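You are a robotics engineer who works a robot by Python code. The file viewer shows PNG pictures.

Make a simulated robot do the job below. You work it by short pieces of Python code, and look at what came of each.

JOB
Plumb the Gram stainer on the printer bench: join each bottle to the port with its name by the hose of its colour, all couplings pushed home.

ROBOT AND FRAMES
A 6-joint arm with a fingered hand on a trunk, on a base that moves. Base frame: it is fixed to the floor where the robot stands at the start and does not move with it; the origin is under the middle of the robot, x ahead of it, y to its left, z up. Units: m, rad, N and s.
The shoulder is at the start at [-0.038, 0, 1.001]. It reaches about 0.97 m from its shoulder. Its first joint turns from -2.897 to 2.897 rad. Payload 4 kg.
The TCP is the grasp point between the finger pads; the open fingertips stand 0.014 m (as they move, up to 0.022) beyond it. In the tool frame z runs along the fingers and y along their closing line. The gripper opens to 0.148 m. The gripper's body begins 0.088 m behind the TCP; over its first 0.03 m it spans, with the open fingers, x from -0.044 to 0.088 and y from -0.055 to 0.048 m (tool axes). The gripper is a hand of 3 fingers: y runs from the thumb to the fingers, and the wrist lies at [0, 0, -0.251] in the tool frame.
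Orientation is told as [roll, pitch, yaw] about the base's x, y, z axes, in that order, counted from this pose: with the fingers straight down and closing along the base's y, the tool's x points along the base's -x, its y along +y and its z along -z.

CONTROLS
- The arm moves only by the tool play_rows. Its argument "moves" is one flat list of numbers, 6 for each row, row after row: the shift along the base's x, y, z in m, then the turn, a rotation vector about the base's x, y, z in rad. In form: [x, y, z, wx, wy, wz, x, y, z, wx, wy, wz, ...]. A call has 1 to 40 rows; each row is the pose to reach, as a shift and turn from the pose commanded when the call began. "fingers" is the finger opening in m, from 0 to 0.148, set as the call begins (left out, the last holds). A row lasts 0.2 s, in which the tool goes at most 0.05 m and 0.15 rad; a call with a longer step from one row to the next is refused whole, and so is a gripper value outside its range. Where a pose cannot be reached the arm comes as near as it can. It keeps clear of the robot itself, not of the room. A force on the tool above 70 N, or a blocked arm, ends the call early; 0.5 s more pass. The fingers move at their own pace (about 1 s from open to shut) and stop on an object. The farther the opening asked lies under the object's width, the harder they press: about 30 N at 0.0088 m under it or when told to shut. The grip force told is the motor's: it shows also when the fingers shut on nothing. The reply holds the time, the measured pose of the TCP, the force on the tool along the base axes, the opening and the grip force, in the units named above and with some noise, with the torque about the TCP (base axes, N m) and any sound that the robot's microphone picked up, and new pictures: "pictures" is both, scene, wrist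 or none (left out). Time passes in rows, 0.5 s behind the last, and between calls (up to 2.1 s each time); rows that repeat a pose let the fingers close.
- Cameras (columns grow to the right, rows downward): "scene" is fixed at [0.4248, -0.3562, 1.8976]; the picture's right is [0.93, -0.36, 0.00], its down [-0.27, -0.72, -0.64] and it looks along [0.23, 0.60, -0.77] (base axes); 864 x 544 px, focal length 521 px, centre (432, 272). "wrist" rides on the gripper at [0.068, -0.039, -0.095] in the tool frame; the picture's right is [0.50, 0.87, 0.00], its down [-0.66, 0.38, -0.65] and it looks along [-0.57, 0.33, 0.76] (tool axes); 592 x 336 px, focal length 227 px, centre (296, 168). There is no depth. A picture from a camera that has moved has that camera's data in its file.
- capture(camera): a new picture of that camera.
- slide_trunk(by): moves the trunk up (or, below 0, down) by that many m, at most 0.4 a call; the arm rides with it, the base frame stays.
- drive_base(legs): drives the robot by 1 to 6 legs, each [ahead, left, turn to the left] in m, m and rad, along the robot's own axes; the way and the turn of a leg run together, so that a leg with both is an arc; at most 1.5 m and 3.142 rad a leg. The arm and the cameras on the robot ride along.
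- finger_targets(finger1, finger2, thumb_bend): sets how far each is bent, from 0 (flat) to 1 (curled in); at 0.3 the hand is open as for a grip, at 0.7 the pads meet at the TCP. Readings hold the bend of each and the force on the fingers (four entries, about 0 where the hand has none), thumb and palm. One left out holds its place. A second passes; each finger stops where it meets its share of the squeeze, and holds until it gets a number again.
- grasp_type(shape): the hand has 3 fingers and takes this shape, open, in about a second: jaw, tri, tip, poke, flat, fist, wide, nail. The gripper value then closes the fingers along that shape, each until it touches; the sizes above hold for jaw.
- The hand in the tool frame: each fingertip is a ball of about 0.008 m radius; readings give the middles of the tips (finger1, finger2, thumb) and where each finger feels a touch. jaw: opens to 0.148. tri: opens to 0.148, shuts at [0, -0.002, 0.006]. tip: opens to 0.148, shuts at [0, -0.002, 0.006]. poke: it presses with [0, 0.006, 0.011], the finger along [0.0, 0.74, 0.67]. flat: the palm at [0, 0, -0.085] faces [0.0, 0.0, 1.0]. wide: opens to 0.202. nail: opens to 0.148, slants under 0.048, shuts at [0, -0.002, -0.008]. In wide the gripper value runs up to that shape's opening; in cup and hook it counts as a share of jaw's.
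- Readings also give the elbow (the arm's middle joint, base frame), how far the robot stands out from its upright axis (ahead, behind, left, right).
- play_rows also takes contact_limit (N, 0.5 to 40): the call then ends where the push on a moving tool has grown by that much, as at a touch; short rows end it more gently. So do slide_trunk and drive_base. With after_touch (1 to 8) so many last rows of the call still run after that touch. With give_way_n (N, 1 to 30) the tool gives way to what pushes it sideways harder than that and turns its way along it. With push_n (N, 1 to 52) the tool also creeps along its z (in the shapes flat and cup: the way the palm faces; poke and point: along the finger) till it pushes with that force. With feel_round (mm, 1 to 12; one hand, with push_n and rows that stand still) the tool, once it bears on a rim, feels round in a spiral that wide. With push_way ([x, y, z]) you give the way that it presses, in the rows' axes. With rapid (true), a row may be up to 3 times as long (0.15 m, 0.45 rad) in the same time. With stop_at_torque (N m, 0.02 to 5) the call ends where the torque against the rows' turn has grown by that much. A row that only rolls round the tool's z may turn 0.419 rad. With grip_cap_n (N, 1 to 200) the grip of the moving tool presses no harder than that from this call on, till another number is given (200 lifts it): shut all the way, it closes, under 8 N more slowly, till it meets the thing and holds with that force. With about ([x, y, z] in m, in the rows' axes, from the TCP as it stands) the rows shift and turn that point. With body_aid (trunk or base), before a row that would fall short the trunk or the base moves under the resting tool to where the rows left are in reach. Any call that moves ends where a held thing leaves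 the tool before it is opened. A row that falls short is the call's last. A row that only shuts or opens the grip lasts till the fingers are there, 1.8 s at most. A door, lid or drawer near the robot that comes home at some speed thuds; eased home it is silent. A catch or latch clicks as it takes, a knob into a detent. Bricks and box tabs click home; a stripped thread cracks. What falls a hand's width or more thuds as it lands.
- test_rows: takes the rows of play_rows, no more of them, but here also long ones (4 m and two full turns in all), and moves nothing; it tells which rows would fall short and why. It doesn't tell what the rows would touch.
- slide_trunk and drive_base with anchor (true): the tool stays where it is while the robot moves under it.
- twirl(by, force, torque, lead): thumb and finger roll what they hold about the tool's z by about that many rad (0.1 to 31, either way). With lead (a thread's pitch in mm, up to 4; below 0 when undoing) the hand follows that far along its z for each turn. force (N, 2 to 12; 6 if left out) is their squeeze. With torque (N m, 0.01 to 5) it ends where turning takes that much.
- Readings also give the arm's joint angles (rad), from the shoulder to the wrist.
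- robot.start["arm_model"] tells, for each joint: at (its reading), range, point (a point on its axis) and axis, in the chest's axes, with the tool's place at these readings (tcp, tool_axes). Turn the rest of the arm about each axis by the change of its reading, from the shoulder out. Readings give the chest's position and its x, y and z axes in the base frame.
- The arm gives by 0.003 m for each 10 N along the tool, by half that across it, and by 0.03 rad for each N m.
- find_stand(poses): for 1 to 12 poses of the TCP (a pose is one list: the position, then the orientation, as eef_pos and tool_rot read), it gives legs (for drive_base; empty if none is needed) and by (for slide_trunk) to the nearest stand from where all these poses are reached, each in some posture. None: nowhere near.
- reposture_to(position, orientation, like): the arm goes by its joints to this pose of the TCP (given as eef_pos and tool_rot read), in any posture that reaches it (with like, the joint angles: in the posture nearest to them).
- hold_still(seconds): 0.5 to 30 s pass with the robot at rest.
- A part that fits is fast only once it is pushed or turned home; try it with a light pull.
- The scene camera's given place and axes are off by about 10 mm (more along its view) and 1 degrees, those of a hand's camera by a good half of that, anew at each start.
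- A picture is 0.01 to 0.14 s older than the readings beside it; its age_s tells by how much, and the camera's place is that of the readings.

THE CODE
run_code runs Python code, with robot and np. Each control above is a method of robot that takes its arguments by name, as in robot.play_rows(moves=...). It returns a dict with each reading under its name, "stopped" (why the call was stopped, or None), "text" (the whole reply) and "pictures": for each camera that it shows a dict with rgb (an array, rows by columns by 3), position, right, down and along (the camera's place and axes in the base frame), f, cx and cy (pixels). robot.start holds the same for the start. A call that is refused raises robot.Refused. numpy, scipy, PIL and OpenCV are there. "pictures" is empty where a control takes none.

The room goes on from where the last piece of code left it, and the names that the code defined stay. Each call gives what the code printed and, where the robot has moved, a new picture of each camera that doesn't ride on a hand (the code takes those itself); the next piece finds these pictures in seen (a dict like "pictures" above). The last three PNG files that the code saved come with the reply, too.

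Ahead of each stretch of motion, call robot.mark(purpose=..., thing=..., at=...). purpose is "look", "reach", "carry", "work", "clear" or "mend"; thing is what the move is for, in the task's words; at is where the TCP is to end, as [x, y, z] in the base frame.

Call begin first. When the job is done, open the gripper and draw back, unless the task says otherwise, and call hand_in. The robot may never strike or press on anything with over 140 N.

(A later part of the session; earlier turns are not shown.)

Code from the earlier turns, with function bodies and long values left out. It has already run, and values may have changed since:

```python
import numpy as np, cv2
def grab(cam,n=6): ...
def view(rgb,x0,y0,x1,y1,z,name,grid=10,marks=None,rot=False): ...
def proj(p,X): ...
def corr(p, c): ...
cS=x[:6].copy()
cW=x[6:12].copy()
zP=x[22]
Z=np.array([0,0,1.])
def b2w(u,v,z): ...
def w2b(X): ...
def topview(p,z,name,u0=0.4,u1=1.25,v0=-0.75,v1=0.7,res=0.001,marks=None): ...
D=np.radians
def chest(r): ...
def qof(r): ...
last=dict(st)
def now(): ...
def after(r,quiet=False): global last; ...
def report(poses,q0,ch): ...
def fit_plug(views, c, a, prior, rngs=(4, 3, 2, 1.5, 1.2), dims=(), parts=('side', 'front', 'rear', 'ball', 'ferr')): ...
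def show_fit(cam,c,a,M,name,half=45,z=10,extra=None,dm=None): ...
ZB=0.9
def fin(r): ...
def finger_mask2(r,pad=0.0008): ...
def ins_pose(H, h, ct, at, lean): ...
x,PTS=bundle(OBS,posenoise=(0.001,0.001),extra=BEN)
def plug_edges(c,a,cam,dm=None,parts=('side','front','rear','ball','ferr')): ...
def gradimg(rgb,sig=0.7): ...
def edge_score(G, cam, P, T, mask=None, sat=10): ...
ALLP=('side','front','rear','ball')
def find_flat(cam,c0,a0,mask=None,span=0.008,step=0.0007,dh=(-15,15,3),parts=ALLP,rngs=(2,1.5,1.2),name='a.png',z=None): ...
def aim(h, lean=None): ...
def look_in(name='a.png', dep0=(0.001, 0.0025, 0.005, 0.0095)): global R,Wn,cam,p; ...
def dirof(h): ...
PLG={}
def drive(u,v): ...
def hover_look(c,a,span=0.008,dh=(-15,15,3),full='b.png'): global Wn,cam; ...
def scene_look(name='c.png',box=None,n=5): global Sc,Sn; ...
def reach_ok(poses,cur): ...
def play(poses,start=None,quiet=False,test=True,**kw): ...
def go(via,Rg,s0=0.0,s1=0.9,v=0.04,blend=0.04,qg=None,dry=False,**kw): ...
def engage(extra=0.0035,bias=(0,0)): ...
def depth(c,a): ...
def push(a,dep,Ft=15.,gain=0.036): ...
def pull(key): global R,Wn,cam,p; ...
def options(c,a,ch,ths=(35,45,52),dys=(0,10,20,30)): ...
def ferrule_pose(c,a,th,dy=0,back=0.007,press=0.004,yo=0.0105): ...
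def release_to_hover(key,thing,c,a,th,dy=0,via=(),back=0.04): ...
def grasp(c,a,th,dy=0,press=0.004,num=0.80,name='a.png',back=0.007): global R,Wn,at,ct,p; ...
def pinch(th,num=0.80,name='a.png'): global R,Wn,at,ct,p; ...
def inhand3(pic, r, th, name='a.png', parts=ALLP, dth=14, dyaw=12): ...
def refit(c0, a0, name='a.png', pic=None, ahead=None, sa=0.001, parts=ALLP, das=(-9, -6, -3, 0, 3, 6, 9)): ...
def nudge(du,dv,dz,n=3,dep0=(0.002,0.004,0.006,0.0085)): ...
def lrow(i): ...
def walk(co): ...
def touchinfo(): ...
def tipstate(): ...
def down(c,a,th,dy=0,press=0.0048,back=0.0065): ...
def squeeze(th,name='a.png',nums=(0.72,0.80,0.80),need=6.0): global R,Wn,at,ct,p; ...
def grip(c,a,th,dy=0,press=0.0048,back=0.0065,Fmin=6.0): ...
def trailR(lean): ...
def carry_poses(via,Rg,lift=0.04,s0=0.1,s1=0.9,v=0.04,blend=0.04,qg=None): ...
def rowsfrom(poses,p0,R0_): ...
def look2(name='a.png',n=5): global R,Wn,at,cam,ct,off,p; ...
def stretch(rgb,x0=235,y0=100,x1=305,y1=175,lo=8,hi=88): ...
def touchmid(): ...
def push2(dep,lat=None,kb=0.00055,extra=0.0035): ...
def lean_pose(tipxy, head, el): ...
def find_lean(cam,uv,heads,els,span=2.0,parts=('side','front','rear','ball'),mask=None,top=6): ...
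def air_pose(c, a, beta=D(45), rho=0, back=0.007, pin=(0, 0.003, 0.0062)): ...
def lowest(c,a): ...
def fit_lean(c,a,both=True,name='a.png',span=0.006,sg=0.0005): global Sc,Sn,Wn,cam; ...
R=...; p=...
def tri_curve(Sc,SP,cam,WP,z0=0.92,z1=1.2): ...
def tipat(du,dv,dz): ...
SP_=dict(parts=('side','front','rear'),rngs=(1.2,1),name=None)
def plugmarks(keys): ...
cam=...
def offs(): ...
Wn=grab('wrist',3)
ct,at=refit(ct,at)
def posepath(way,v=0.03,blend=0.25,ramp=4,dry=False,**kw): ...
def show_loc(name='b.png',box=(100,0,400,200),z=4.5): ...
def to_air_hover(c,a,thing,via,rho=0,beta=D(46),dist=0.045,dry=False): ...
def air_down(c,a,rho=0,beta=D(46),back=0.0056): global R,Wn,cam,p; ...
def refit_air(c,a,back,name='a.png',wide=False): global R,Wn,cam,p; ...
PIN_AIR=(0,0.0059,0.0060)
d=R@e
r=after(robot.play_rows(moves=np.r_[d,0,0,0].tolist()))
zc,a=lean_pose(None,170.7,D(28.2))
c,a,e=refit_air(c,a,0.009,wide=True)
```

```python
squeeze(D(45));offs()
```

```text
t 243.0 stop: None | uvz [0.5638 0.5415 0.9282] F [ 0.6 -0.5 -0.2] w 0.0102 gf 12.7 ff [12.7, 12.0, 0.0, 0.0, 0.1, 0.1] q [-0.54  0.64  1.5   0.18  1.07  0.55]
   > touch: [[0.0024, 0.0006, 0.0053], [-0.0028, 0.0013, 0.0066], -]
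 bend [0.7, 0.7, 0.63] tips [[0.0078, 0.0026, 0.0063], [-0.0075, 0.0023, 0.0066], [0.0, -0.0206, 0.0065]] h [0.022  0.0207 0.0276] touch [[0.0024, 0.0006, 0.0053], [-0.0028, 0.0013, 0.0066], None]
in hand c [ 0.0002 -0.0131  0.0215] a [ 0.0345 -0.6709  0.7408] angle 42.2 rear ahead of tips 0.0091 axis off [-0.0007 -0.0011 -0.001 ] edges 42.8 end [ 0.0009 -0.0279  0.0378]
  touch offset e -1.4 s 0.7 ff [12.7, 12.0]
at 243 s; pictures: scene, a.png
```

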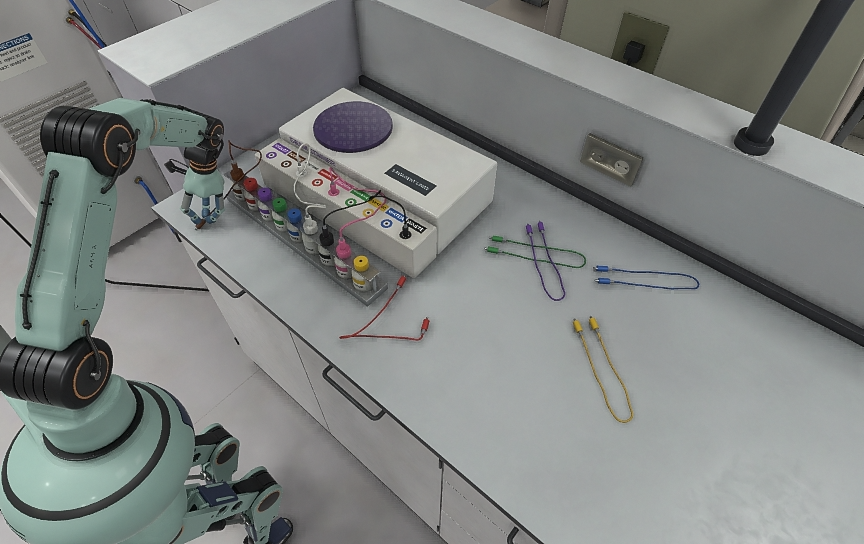

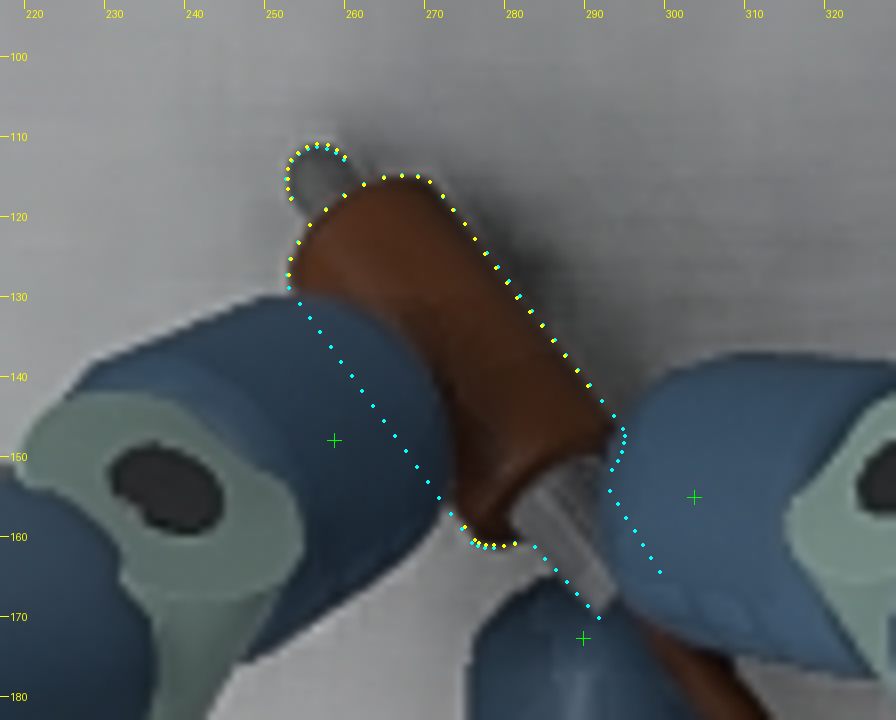

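```python
H=PTS['Pbrown'];SKIP=()
Xi,Ri=ins_pose(H,0.016,ct,at,D(180))
via=[b2w(0.60,0.52,1.09),b2w(0.68,0.505,1.17),b2w(0.75,0.47,1.16),Xi+0.045*Z,Xi]
poses,cur=carry_poses(via,Ri,lift=0.03,s0=0.05,s1=0.75,blend=0.05);ok,Q=report(poses[1:],qof(last),chest(last))
k1=int(np.argmin([abs(x[0][2]-0.99) for x in poses[:8]]));print(k1,len(poses),reach_ok(poses,cur))
robot.mark(purpose='carry',thing='brown hose coupling to the IODINE port',at=Xi.tolist())
r=play(poses[:k1+1],start=cur);fin(r);offs()
Wn=grab('wrist',3);ct,at=refit(ct,at)
```

```text
rows 15 err 0.0000 margin [2.21 1.46 0.81 1.94 0.89 1.87] min|j6| 0.45 maxstep 0.16 clear 0.044 (part 3,row 0) qend [-0.46  0.39  1.65 -0.92  0.45  1.13]
2 16 True
t 244.2 stop: None | uvz [0.5719 0.5367 0.985 ] F [-0.7  0.7 -0.3] w 0.012 gf 12.6 ff [13.0, 12.2, 0.0, 0.0, 0.0, 0.1] q [-0.53  0.55  1.49  0.16  1.13  0.57]
   > touch: [[0.003, 0.0029, 0.006], [-0.0032, 0.0028, 0.0065], -]
 bend [0.69, 0.69, 0.63] tips [[0.0079, 0.0047, 0.0054], [-0.0082, 0.0052, 0.0062], [0.0, -0.0206, 0.0065]] h [0.0795 0.077  0.0836] touch [[0.003, 0.0029, 0.006], [-0.0032, 0.0028, 0.0065], None]
  touch offset e -1.2 s 1.8 ff [13.0, 12.2]
in hand c [ 0.0004 -0.0118  0.0219] a [ 0.0491 -0.6619  0.748 ] angle 41.5 rear ahead of tips 0.0107 pivot moved [-0.1  1.2  0.3] score 38.1
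at 244 s; pictures: scene, a.png
```

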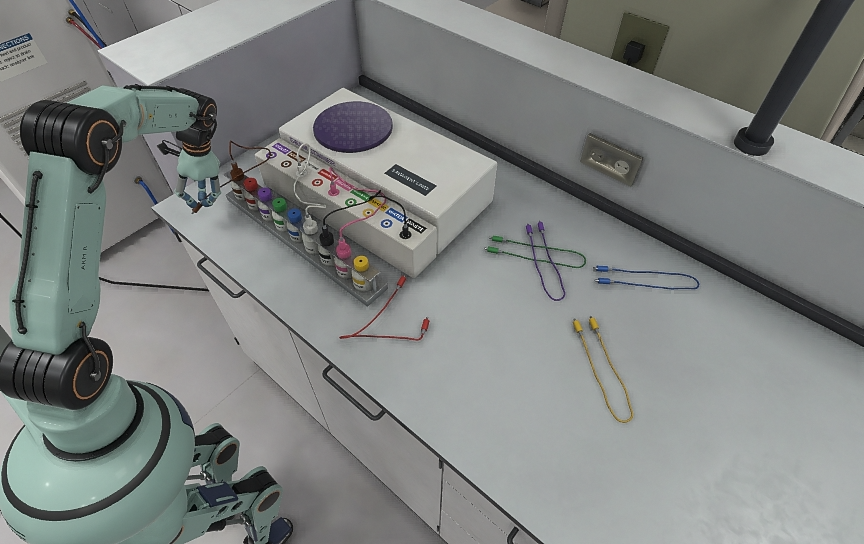

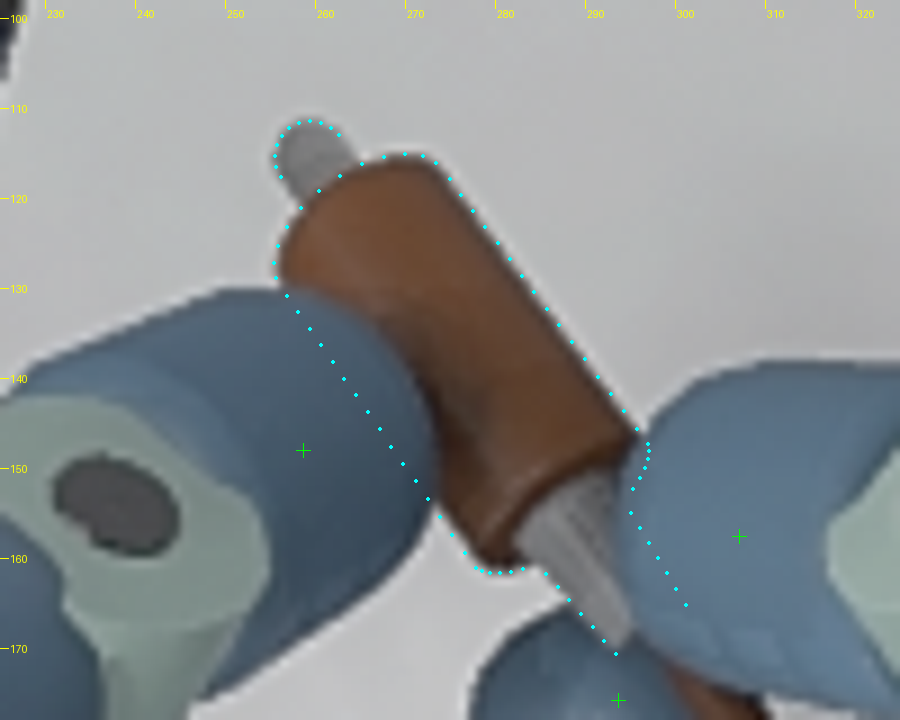

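```python
r=after(robot.finger_targets(finger1=0.706,finger2=0.706));fin(r);offs()
Wn=grab('wrist',3);ct,at=refit(ct,at)
```

```text
t 245.4 stop: None | uvz [0.5719 0.5368 0.9849] F [-0.3 -0.1  0.2] w 0.0131 gf 1.6 ff [2.2, 2.1, 0.1, 0.0, 0.0, 0.1] q [-0.53  0.55  1.49  0.16  1.13  0.57]
   > touch: [[0.0028, 0.0042, 0.0074], [-0.0032, 0.004, 0.0074], -]
 bend [0.68, 0.68, 0.63] tips [[0.0103, 0.0049, 0.0067], [-0.0081, 0.0049, 0.0071], [0.0, -0.0206, 0.0065]] h [0.0782 0.0761 0.0834] touch [[0.0028, 0.0042, 0.0074], [-0.0032, 0.004, 0.0074], None]
  touch offset e -0.2 s 0.9 ff [2.2, 2.1]
in hand c [ 0.0004 -0.01    0.023 ] a [ 0.0188 -0.6623  0.749 ] angle 41.5 rear ahead of tips 0.0094 pivot moved [0.6 1.8 1.1] score 35.7
at 245 s; pictures: scene, a.png
```

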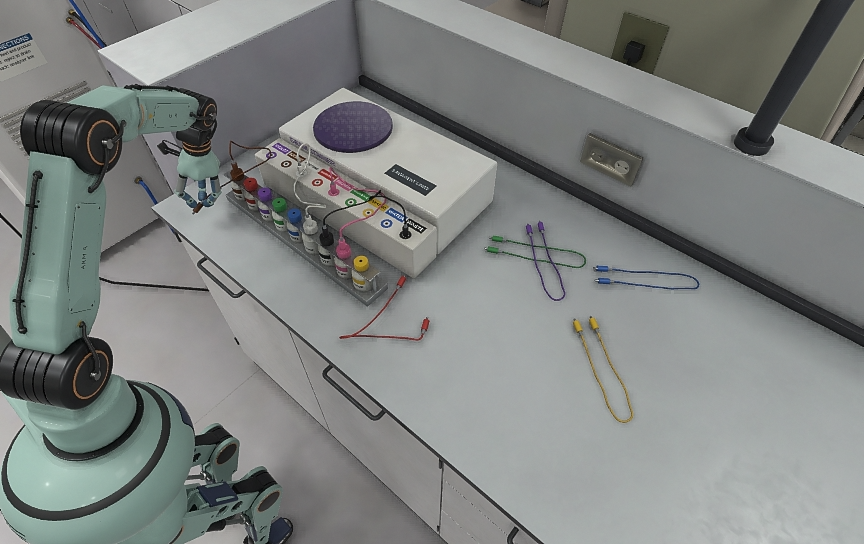

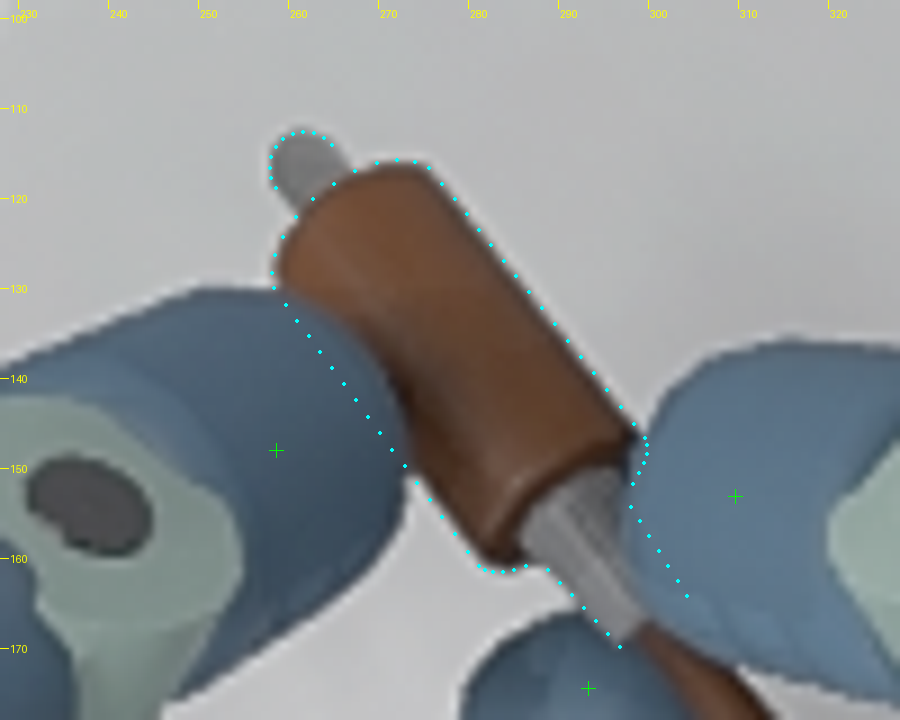

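```python
squeeze(D(43),nums=(0.80,0.80));offs()
```

```text
t 246.4 stop: None | uvz [0.572  0.5368 0.9849] F [-0.3  0.1 -1.4] w 0.0106 gf 7.1 ff [7.0, 6.9, 0.0, 0.0, 0.0, 0.0] q [-0.53  0.55  1.49  0.16  1.13  0.57]
   > touch: [[0.004, 0.001, 0.005], [-0.0018, 0.0027, 0.0068], -]
 bend [0.7, 0.7, 0.63] tips [[0.0089, 0.003, 0.0053], [-0.0074, 0.0031, 0.0052], [0.0, -0.0206, 0.0065]] h [0.0799 0.0784 0.0834] touch [[0.004, 0.001, 0.005], [-0.0018, 0.0027, 0.0068], None]
in hand c [ 0.0007 -0.0145  0.0203] a [ 0.0338 -0.7001  0.7132] angle 44.5 rear ahead of tips 0.0106 axis off [-0.0008 -0.0014 -0.0014] edges 46.0 end [ 0.0015 -0.0299  0.036 ]
  touch offset e -0.4 s 1.3 ff [7.0, 6.9]
at 246 s; pictures: scene, a.png
```

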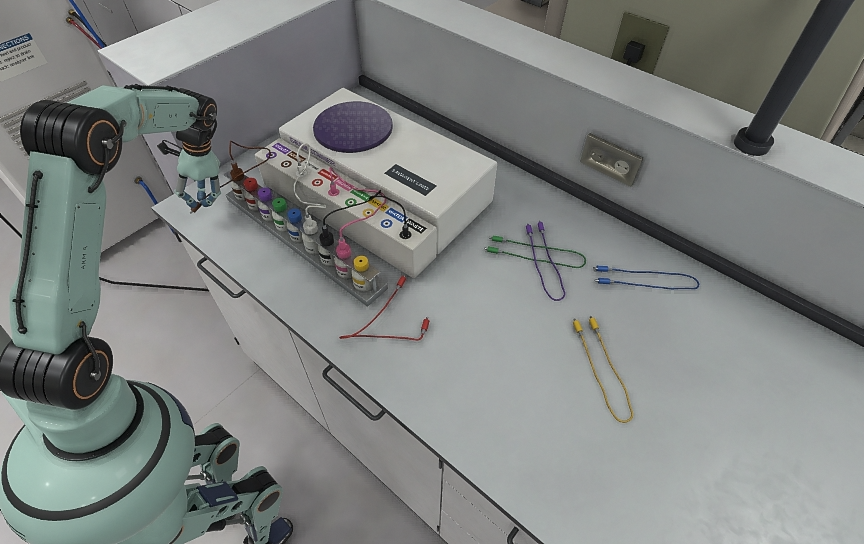

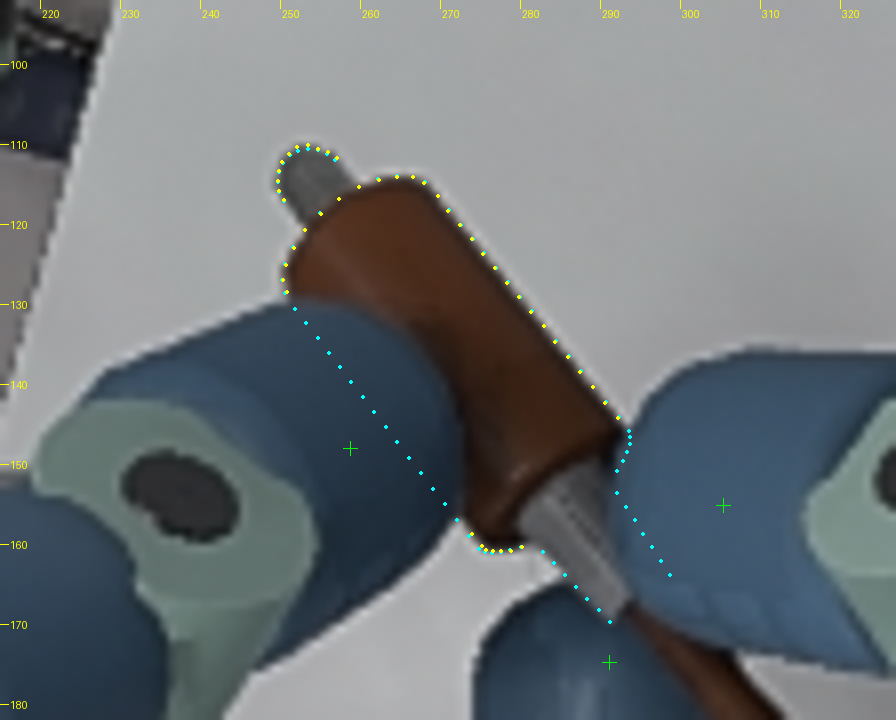

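```python
Xi,Ri=ins_pose(H,0.018,ct,at,D(180))
via=[b2w(0.60,0.52,1.09),b2w(0.68,0.505,1.17),b2w(0.75,0.47,1.16),Xi+0.045*Z,Xi]
r=go(via,Ri,s0=0.05,s1=0.75,blend=0.05);fin(r);offs()
look2();view(Wn['rgb'],0,0,592,336,2,'b.png',grid=40)
Sn=grab('scene',6);Sc=corr(Sn,cS);view(Sn['rgb'],210,110,350,230,7,'c.png',grid=10,marks=[proj(Sc,H)])
```

```text
rows 14 err 0.0000 margin [2.21 1.54 0.8  1.8  0.88 1.73] min|j6| 0.42 maxstep 0.19 clear 0.049 (part 8,row 0) qend [-0.46  0.38  1.68 -1.06  0.42  1.27]
t 249.6 stop: None | uvz [0.7758 0.4462 1.079 ] F [-1.  -0.6  0.3] w 0.0106 gf 6.7 ff [7.1, 6.9, 0.0, 0.0, 0.0, 0.0] q [-0.46  0.37  1.69 -1.06  0.42  1.27]
   > touch: [[0.004, 0.0023, 0.0051], [-0.0017, 0.0016, 0.006], -]
 bend [0.7, 0.7, 0.63] tips [[0.0089, 0.003, 0.0053], [-0.0065, 0.0029, 0.0048], [0.0, -0.0206, 0.0065]] h [0.1771 0.1779 0.16  ] touch [[0.004, 0.0023, 0.0051], [-0.0017, 0.0016, 0.006], None]
  touch offset e -0.4 s 1.1 ff [7.1, 6.9]
locate: shift [ 0.2 -1.5 -1.7] rot [-0.8  0.9 -3.2] edges 147 med err 0.15
in hand c [ 0.0013 -0.0146  0.0198] a [ 0.0732 -0.7256  0.6842] angle 46.7 rear ahead of tips 0.0104 pivot moved [-0.2  0.4  0.1] score 37.1
end-H [-1.1  -0.55 17.14] axis [-0.038  0.036 -0.999]
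at 250 s; pictures: scene, a.png, b.png, c.png
```

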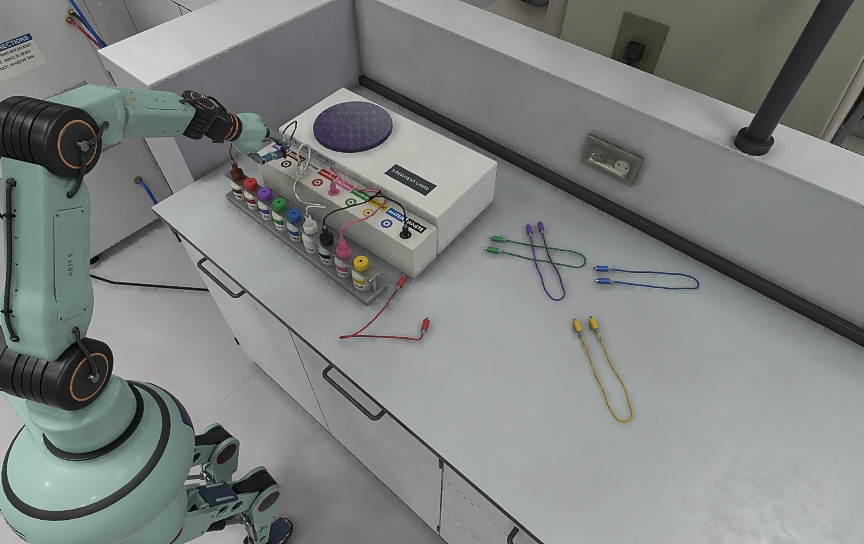

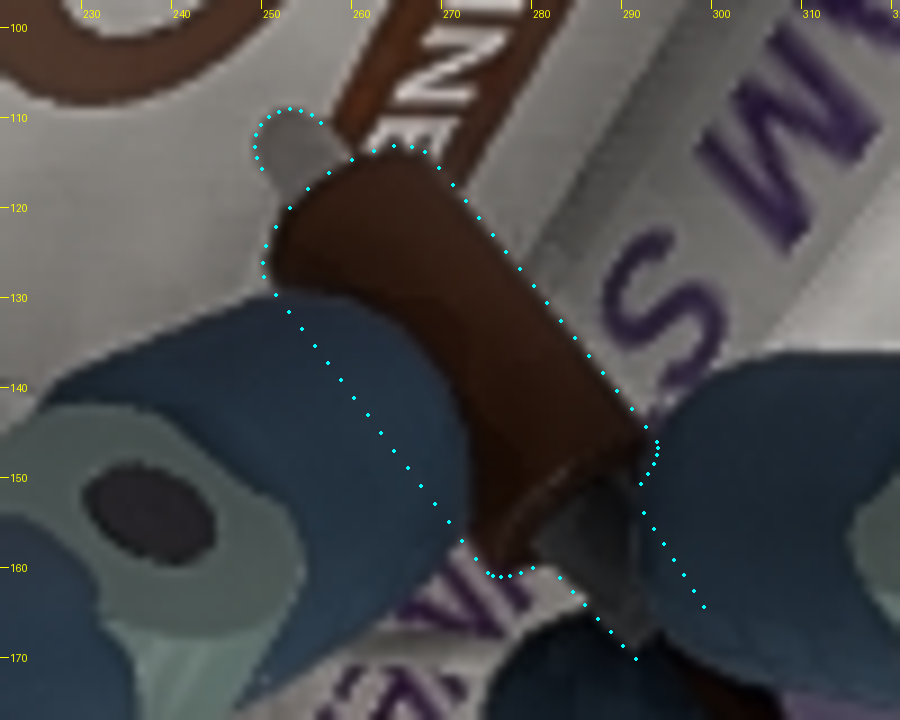

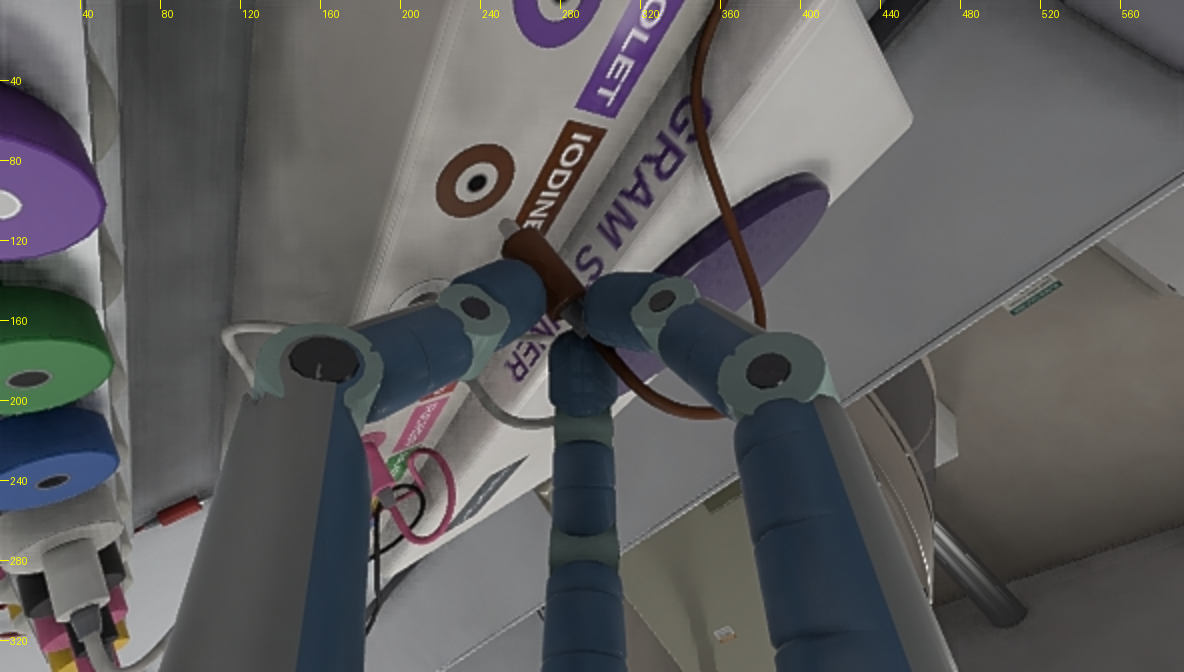

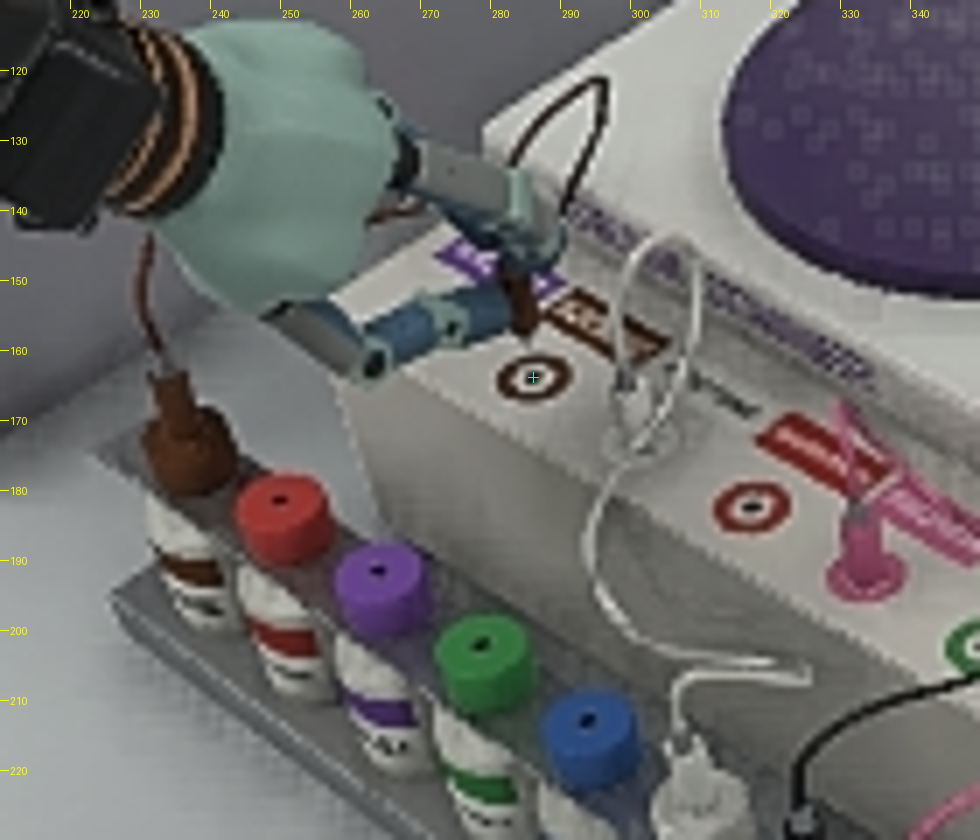

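```python
ct=(ct+np.array([0.0007,-0.0145,0.0203]))/2;at=at+np.array([0.0338,-0.7001,0.7132]);at/=np.linalg.norm(at)
robot.mark(purpose='work',thing='push the brown coupling into the IODINE port',at=aim(-0.0085)[0].tolist())
c,a=engage();touchinfo();offs()
```

```text
t 251.3 stop: None | uvz [0.7744 0.4487 1.0581] F [0.  0.1 5.2] w 0.0116 gf 8.7 ff [9.0, 8.5, 0.0, 0.0, 0.0, 0.1] q [-0.47  0.4   1.72 -1.24  0.41  1.45]
   > touch: [[0.0042, 0.0032, 0.0045], [-0.0022, 0.0034, 0.0052], -]
 bend [0.69, 0.7, 0.63] tips [[0.0091, 0.0036, 0.0061], [-0.0074, 0.0035, 0.0059], [0.0, -0.0206, 0.0065]] h [0.156  0.1569 0.1389] touch [[0.0042, 0.0032, 0.0045], [-0.0022, 0.0034, 0.0052], None]
locate: shift [ 0.7 -1.6 -1.2] rot [-1.4 -0.9 -3. ] edges 241 med err 0.21
in socket: end-H [-0.15 -0.36 -2.23] axis [-0.008 -0.036 -0.999] by tips [-0.048 -0.038 -0.998] tips height 0.0414 score 24.6
  tips [ 2.1  1.7 41.4] touch [ 1.1  1.8 42.1] F [0.  0.1 5.2] torque about hole [ 0.008 -0.023  0.01 ]
  touch offset e -1.0 s -0.6 ff [9.0, 8.5]
at 251 s; pictures: scene, a.png
```

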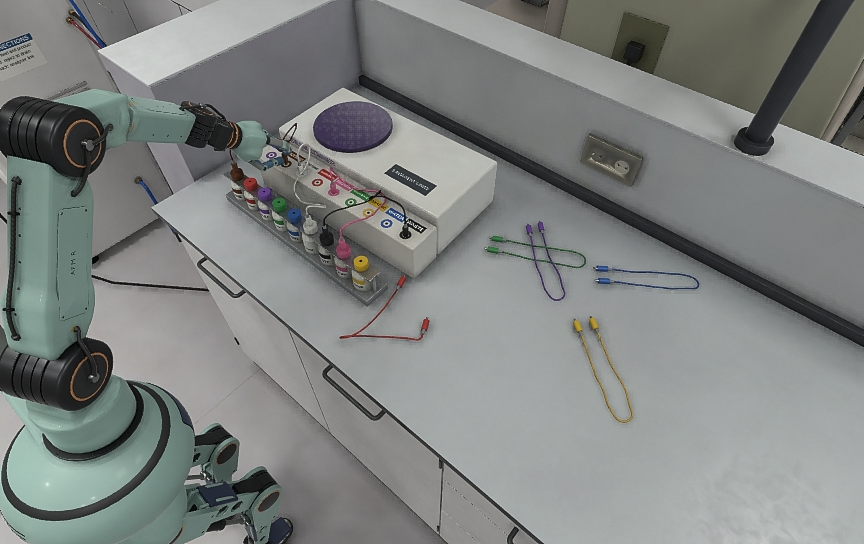

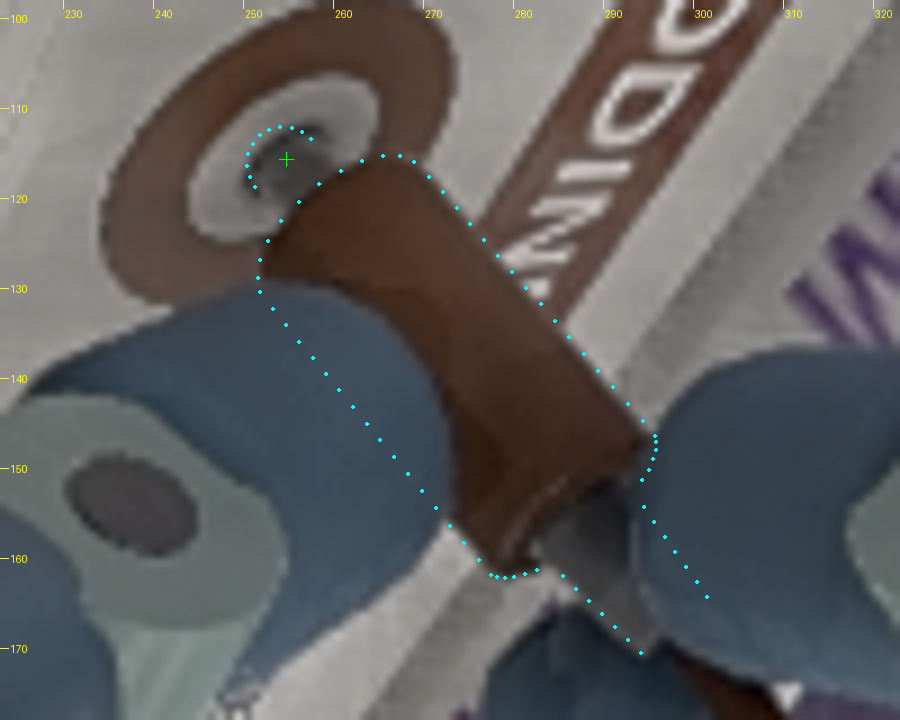

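```python
def push3(du,dv,dz,front=0.75):
    # most of the sideways shift comes with the first loading
    fr=[(0.45*front,0.18),(front,0.38),(front+0.25*(1-front),0.55),(front+0.5*(1-front),0.7),(front+0.75*(1-front),0.85),(1,1)]
    rows=[np.r_[b2w(du*f,dv*min(1,f/front),dz*g)*1e-3,0,0,0] for f,g in fr]
    r=after(robot.play_rows(moves=np.ravel(rows).tolist()));fin(r);s='snap' in r['text']
    c,a=look_in(dep0=(0.0085,) if s else (0.002,0.004,0.006));touchinfo();return s,c,a
sn,c,a=push3(-4.2,-0.9,-16,front=0.85);print(sn)
```

```text
t 253.0 stop: None | uvz [0.7695 0.4484 1.0486] F [-1.1  0.7 15.2] w 0.0159 gf 10.5 ff [10.7, 9.9, 0.1, 0.1, 0.1, 0.1] q [-0.47  0.41  1.75 -1.34  0.4   1.56]
   > touch: [[0.0036, 0.0066, 0.0056], [-0.0026, 0.0087, 0.006], -]
   > heard: snap
 bend [0.68, 0.68, 0.63] tips [[0.0092, 0.0077, 0.0063], [-0.0077, 0.0075, 0.006], [0.0, -0.0206, 0.0065]] h [0.1493 0.1502 0.1292] touch [[0.0036, 0.0066, 0.0056], [-0.0026, 0.0087, 0.006], None]
locate: shift [ 0.5 -1.6 -2.6] rot [-0.2 -1.5 -2.9] edges 294 med err 0.19
in socket: end-H [ 0.16 -0.71 -8.88] axis [ 0.04  -0.036 -0.999] by tips [ 0.003 -0.039 -0.999] tips height 0.0333 score 29.3
  tips [-0.1  1.4 33.3] touch [-0.3  1.1 33.6] F [-1.1  0.7 15.2] torque about hole [-0.022 -0.044 -0.017]
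True
at 253 s; pictures: scene, a.png
```

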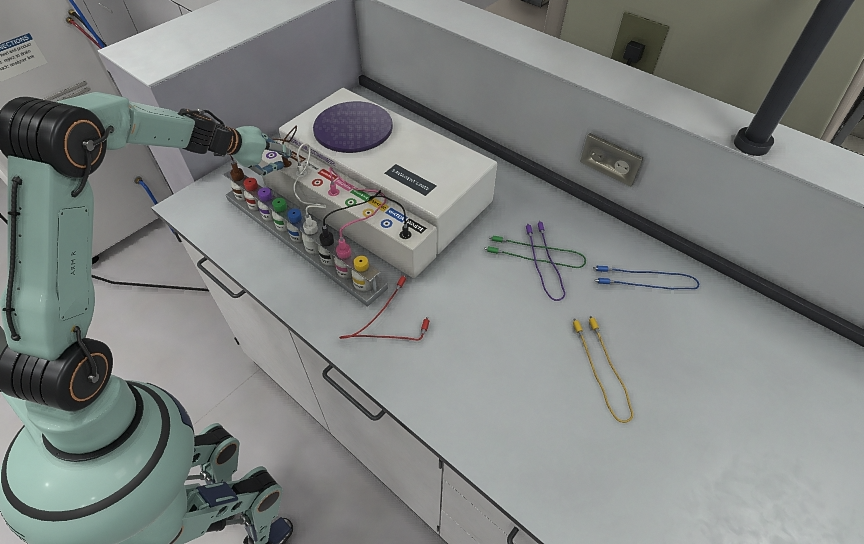

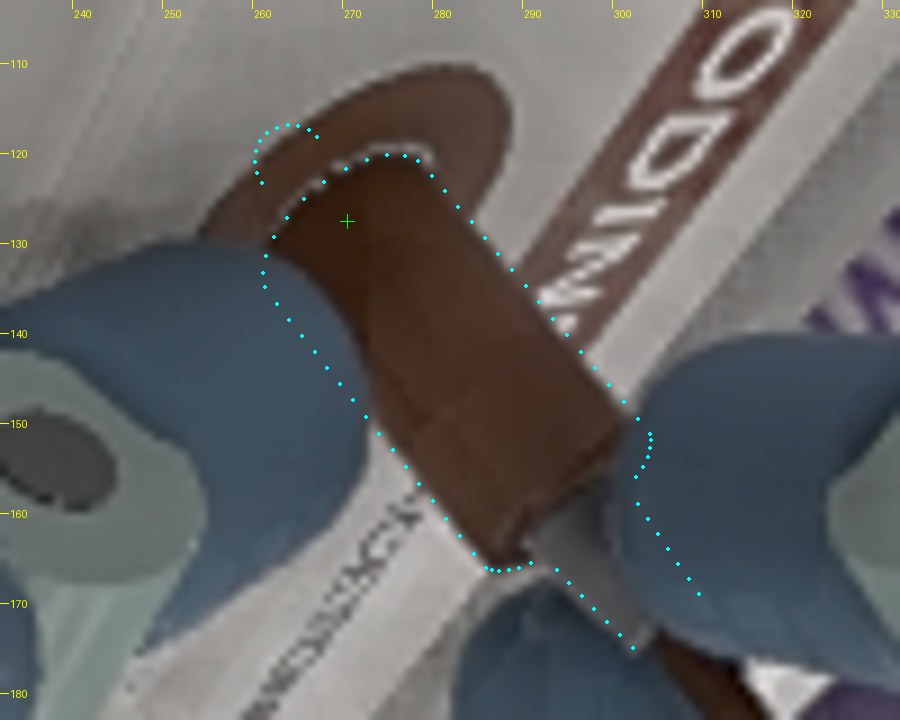

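```python
pull('Pbrown');touchinfo()
Sn=grab('scene',12);Sc=corr(Sn,cS)
c,a=find_lean(Sc,(425.7,324.5),np.arange(-30,41,5),np.arange(0,51,5))
show_fit(Sc,c,a,None,'b.png',half=24,z=16)
topview(Sc,zP,'c.png',u0=0.49,u1=0.82,v0=-0.16,v1=0.1,res=0.0003)
```

```text
t 253.9 stop: None | uvz [0.7721 0.4484 1.0523] F [-1.2  1.3 -2.8] w 0.0114 gf 7.0 ff [7.6, 6.5, 0.0, 0.1, 0.0, 0.0] q [-0.47  0.41  1.73 -1.26  0.41  1.47]
   > touch: [[0.0044, 0.0017, 0.0048], [-0.0019, 0.002, 0.0062], -]
 bend [0.69, 0.7, 0.63] tips [[0.0097, 0.0031, 0.0052], [-0.0068, 0.0029, 0.0059], [0.0, -0.0206, 0.0065]] h [0.1503 0.1505 0.133 ] touch [[0.0044, 0.0017, 0.0048], [-0.0019, 0.002, 0.0062], None]
locate: shift [ 1.7 -1.8 -0.9] rot [-0.3 -0.7 -2.5] edges 249 med err 0.18
  tips [ 0.1  1.7 35.7] touch [-0.8  1.4 34.9] F [-1.2  1.3 -2.8] torque about hole [-0.046 -0.076 -0.038]
0.99 el 40 head 35 [ 0.6894 -0.1005  0.915 ]
0.98 el 35 head 35 [ 0.6887 -0.1009  0.9137]
0.98 el 35 head 30 [ 0.6884 -0.0999  0.9137]
0.98 el 40 head 30 [ 0.6891 -0.0995  0.915 ]
0.98 el 40 head 40 [ 0.69   -0.1009  0.915 ]
0.97 el 45 head 30 [ 0.6898 -0.0991  0.9163]
at 254 s; pictures: scene, a.png, b.png, c.png
```

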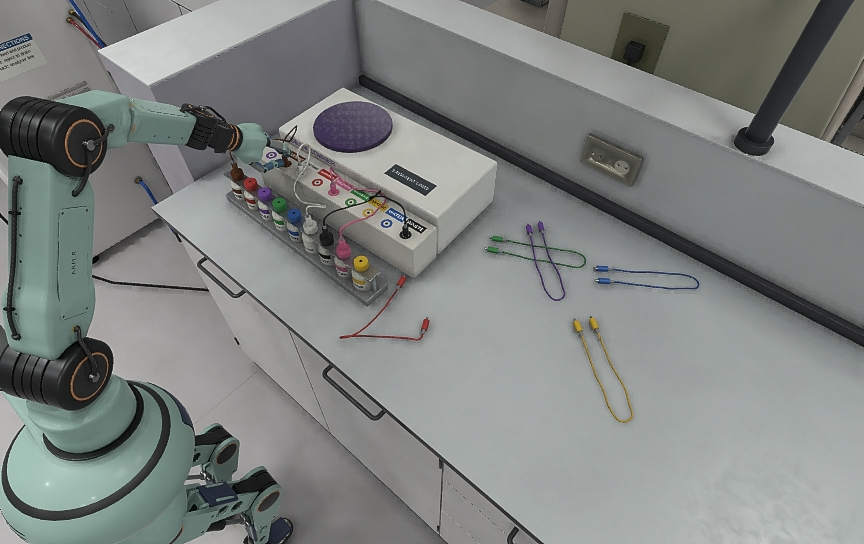

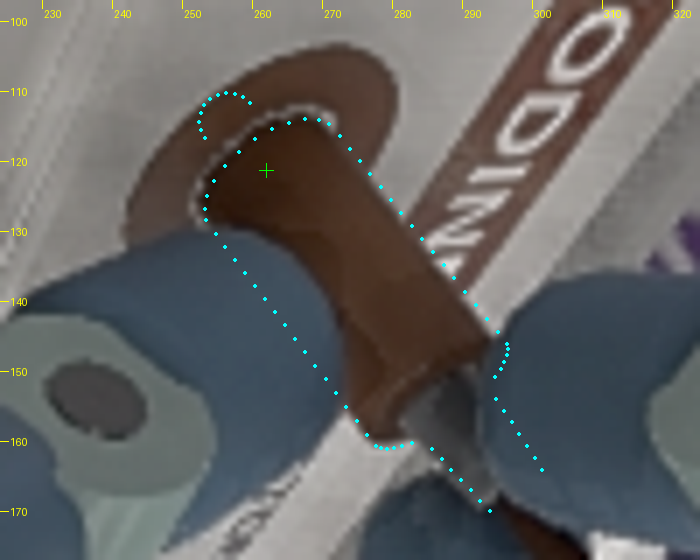

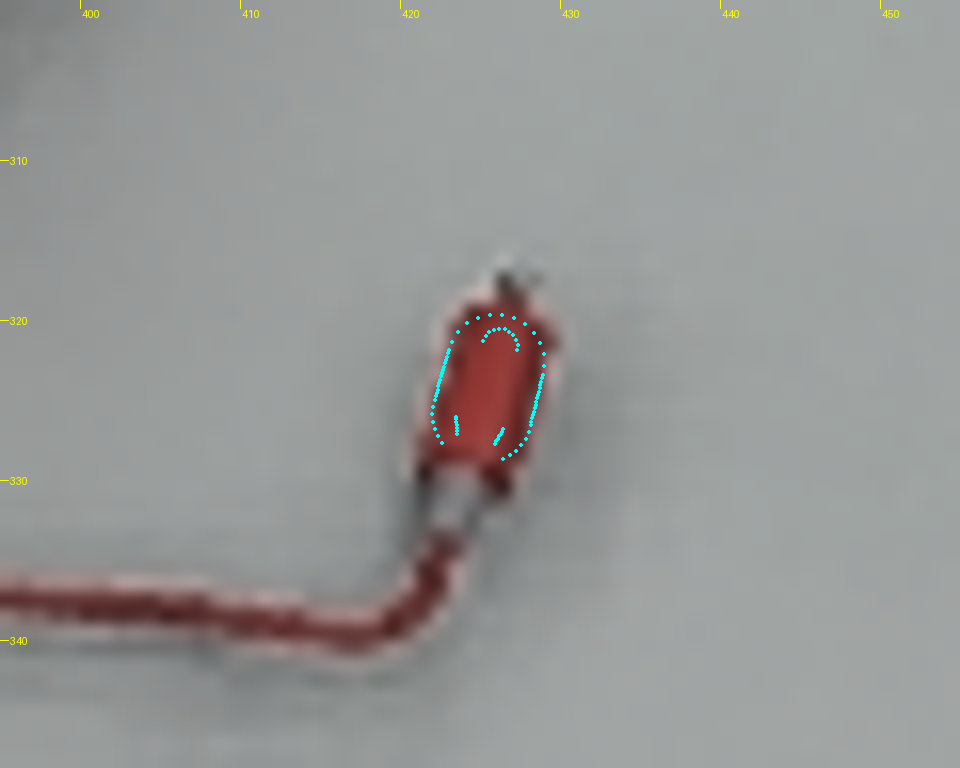

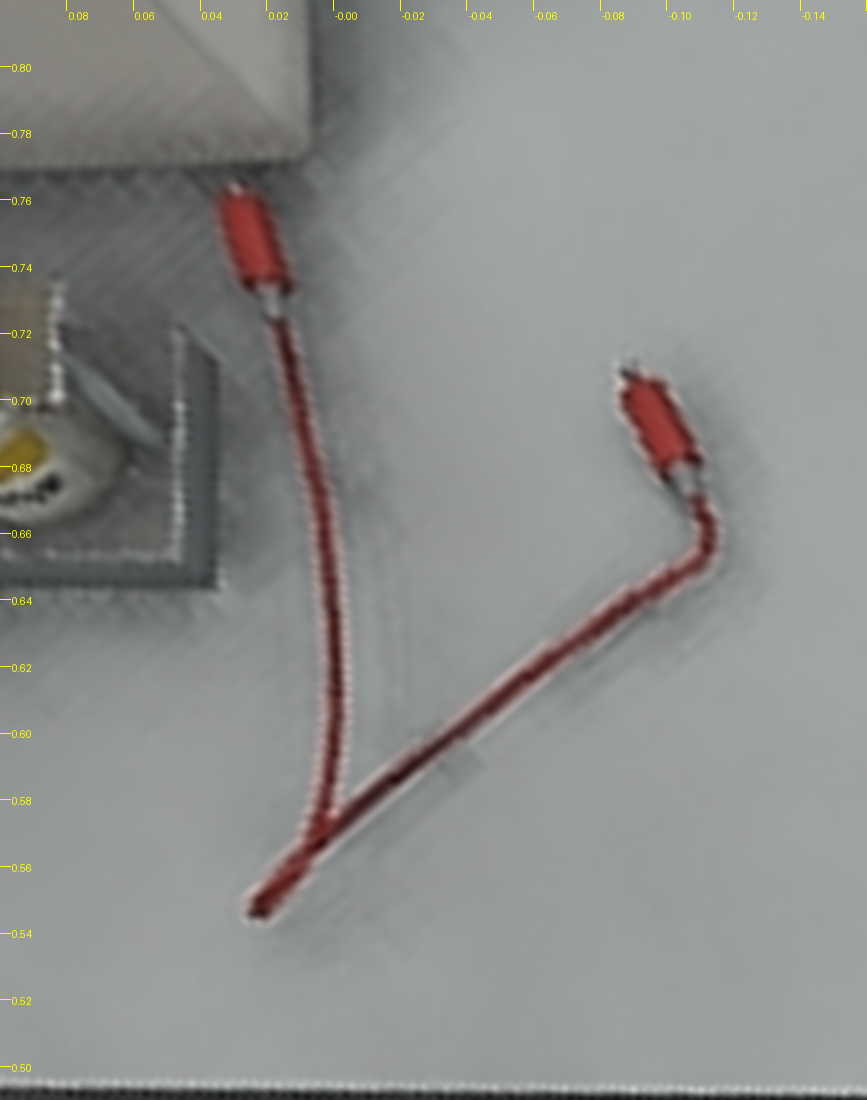

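```python
PLG['r1']=find_flat(Sc,b2w(0.692,-0.098,zP),dirof(28),span=0.005,dh=(-12,12,3),**SP_)
c,a=PLG['r1'];options(c,a,chest(last),ths=(46,),dys=(0,))
r=release_to_hover('Pbrown','red hose coupling',c,a,D(46),via=[b2w(0.67,0.36,1.20),b2w(0.63,0.05,1.16)])
c,a=hover_look(c,a,span=0.01)
```

```text
flat: uvz [ 0.6908 -0.0984  0.9068] head 27.1 tilt -0.00 score 55/56
46 0 (array([0.83, 0.76, 1.58, 1.21, 0.91, 0.97]), array([0.016, 9.   ])) [0.05 9.  ]
rows 28 err 0.0000 margin [1.97 1.3  0.59 1.65 1.05 1.57] min|j6| 0.45 maxstep 0.14 clear 0.016 (part 9,row 27) qend [0.83 0.76 1.58 1.21 0.91 0.97]
t 260.3 stop: None | uvz [ 0.6443 -0.1187  0.9539] F [ 0.2 -0.7  0.1] w 0.0255 gf 0.0 ff [0.0, 0.0, 0.0, 0.1, 0.0, 0.1] q [0.88 0.68 1.62 1.16 0.96 1.  ]
flat: uvz [ 0.6892 -0.0942  0.9067] head 27.8 tilt -0.00 score 63/67
at 260 s; pictures: scene, a.png, b.png
```

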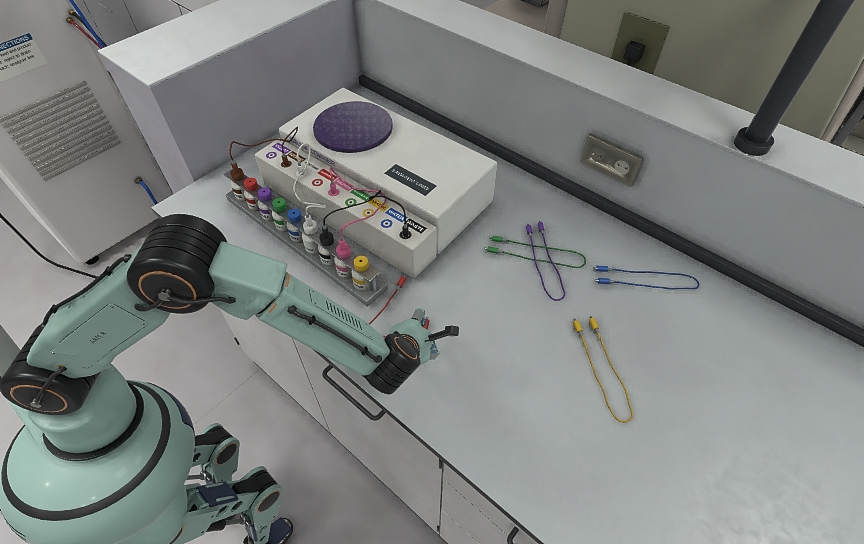

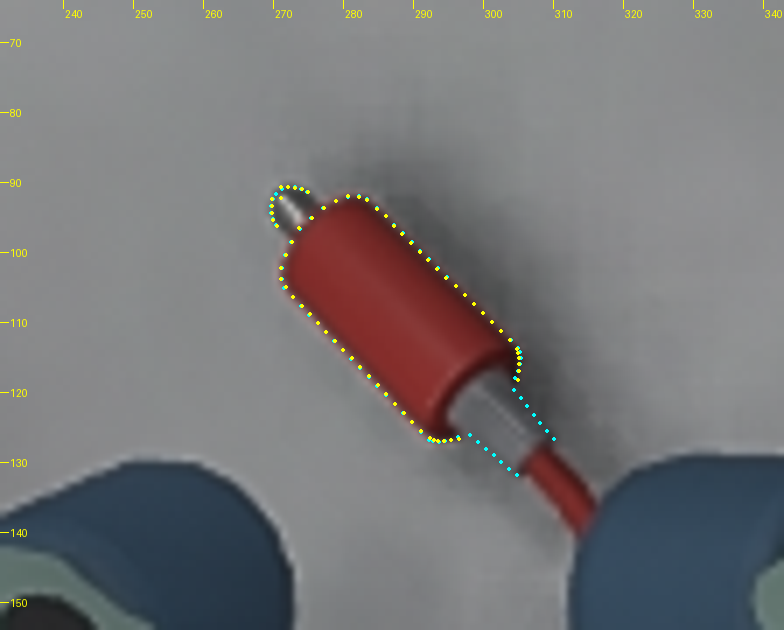

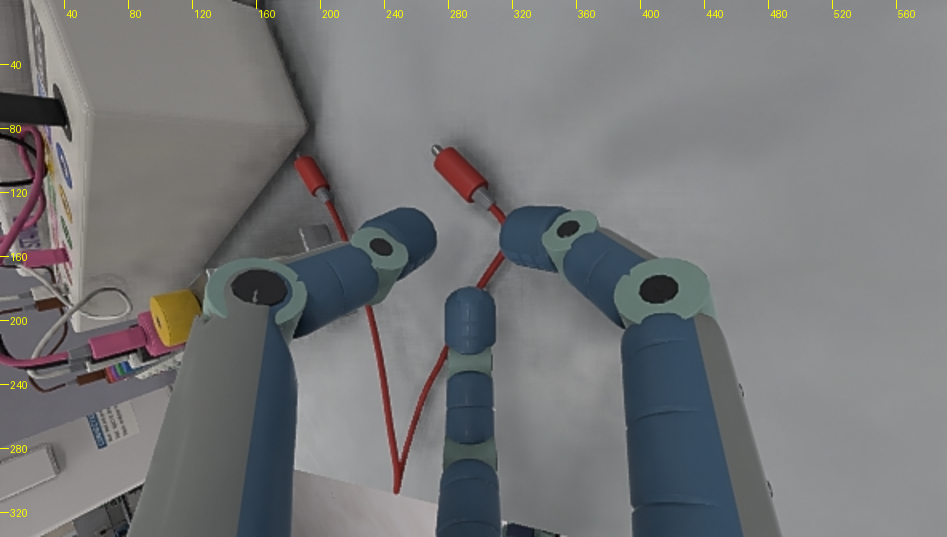

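```python
def flat_check(c,a,name='b.png'):
    global Wn,cam,p,R
    Wn=grab('wrist',3);cam=corr(Wn,cW);c2,a2=find_flat(cam,c,a,finger_mask2(last),span=0.004,dh=(-9,9,3),name=name);p,R=now()
    T=np.array(last['fingertips']);mid=p+R@((T[0]+T[1])/2);d=c2-0.0125*a2-mid;n_=np.cross(Z,a2)
    print('  shoulder ahead of tips %.1f mm, lateral %.1f mm'%(d@a2*1e3,d@n_*1e3));return d@a2,d@n_
def grip2(c,a,th,dy=0,press=0.0066,back=0.006,Fmin=6.5):
    if not down(c,a,th,dy,press,back): print('CHECK');return False
    s_,l_=flat_check(c,a)
    if abs(l_)>0.004 or not 0.006<s_<0.0135: print('CHECK place');return False
    F=last['force'][2]
    if F<Fmin:
        dz=min(0.003,(9-F)*0.00055);r=after(robot.play_rows(moves=[0,0,-dz,0,0,0]));fin(r)
    squeeze(th);offs();return True
grip2(c,a,D(46))
```

```text
t 261.8 stop: None | uvz [ 0.6699 -0.1044  0.9173] F [-1.8 -1.1  7.5] w 0.026 gf 0.1 ff [4.0, 4.0, 0.0, 0.0, 0.0, 0.1] q [0.83 0.76 1.58 1.2  0.91 0.97]
   > touch: [[0.0153, 0.0109, 0.0131], [-0.0163, 0.0112, 0.0131], -]
 bend [0.65, 0.64, 0.63] tips [[0.0171, 0.007, 0.0047], [-0.0181, 0.008, 0.0058], [0.0, -0.0206, 0.0065]] h [0.0096 0.0081 0.0275] touch [[0.0153, 0.0109, 0.0131], [-0.0163, 0.0112, 0.0131], None]
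flat: uvz [ 0.6936 -0.0912  0.9069] head 32.4 tilt 0.01 score 46/67
  shoulder ahead of tips 15.8 mm, lateral -2.0 mm
CHECK place
at 263 s; pictures: scene, b.png
```

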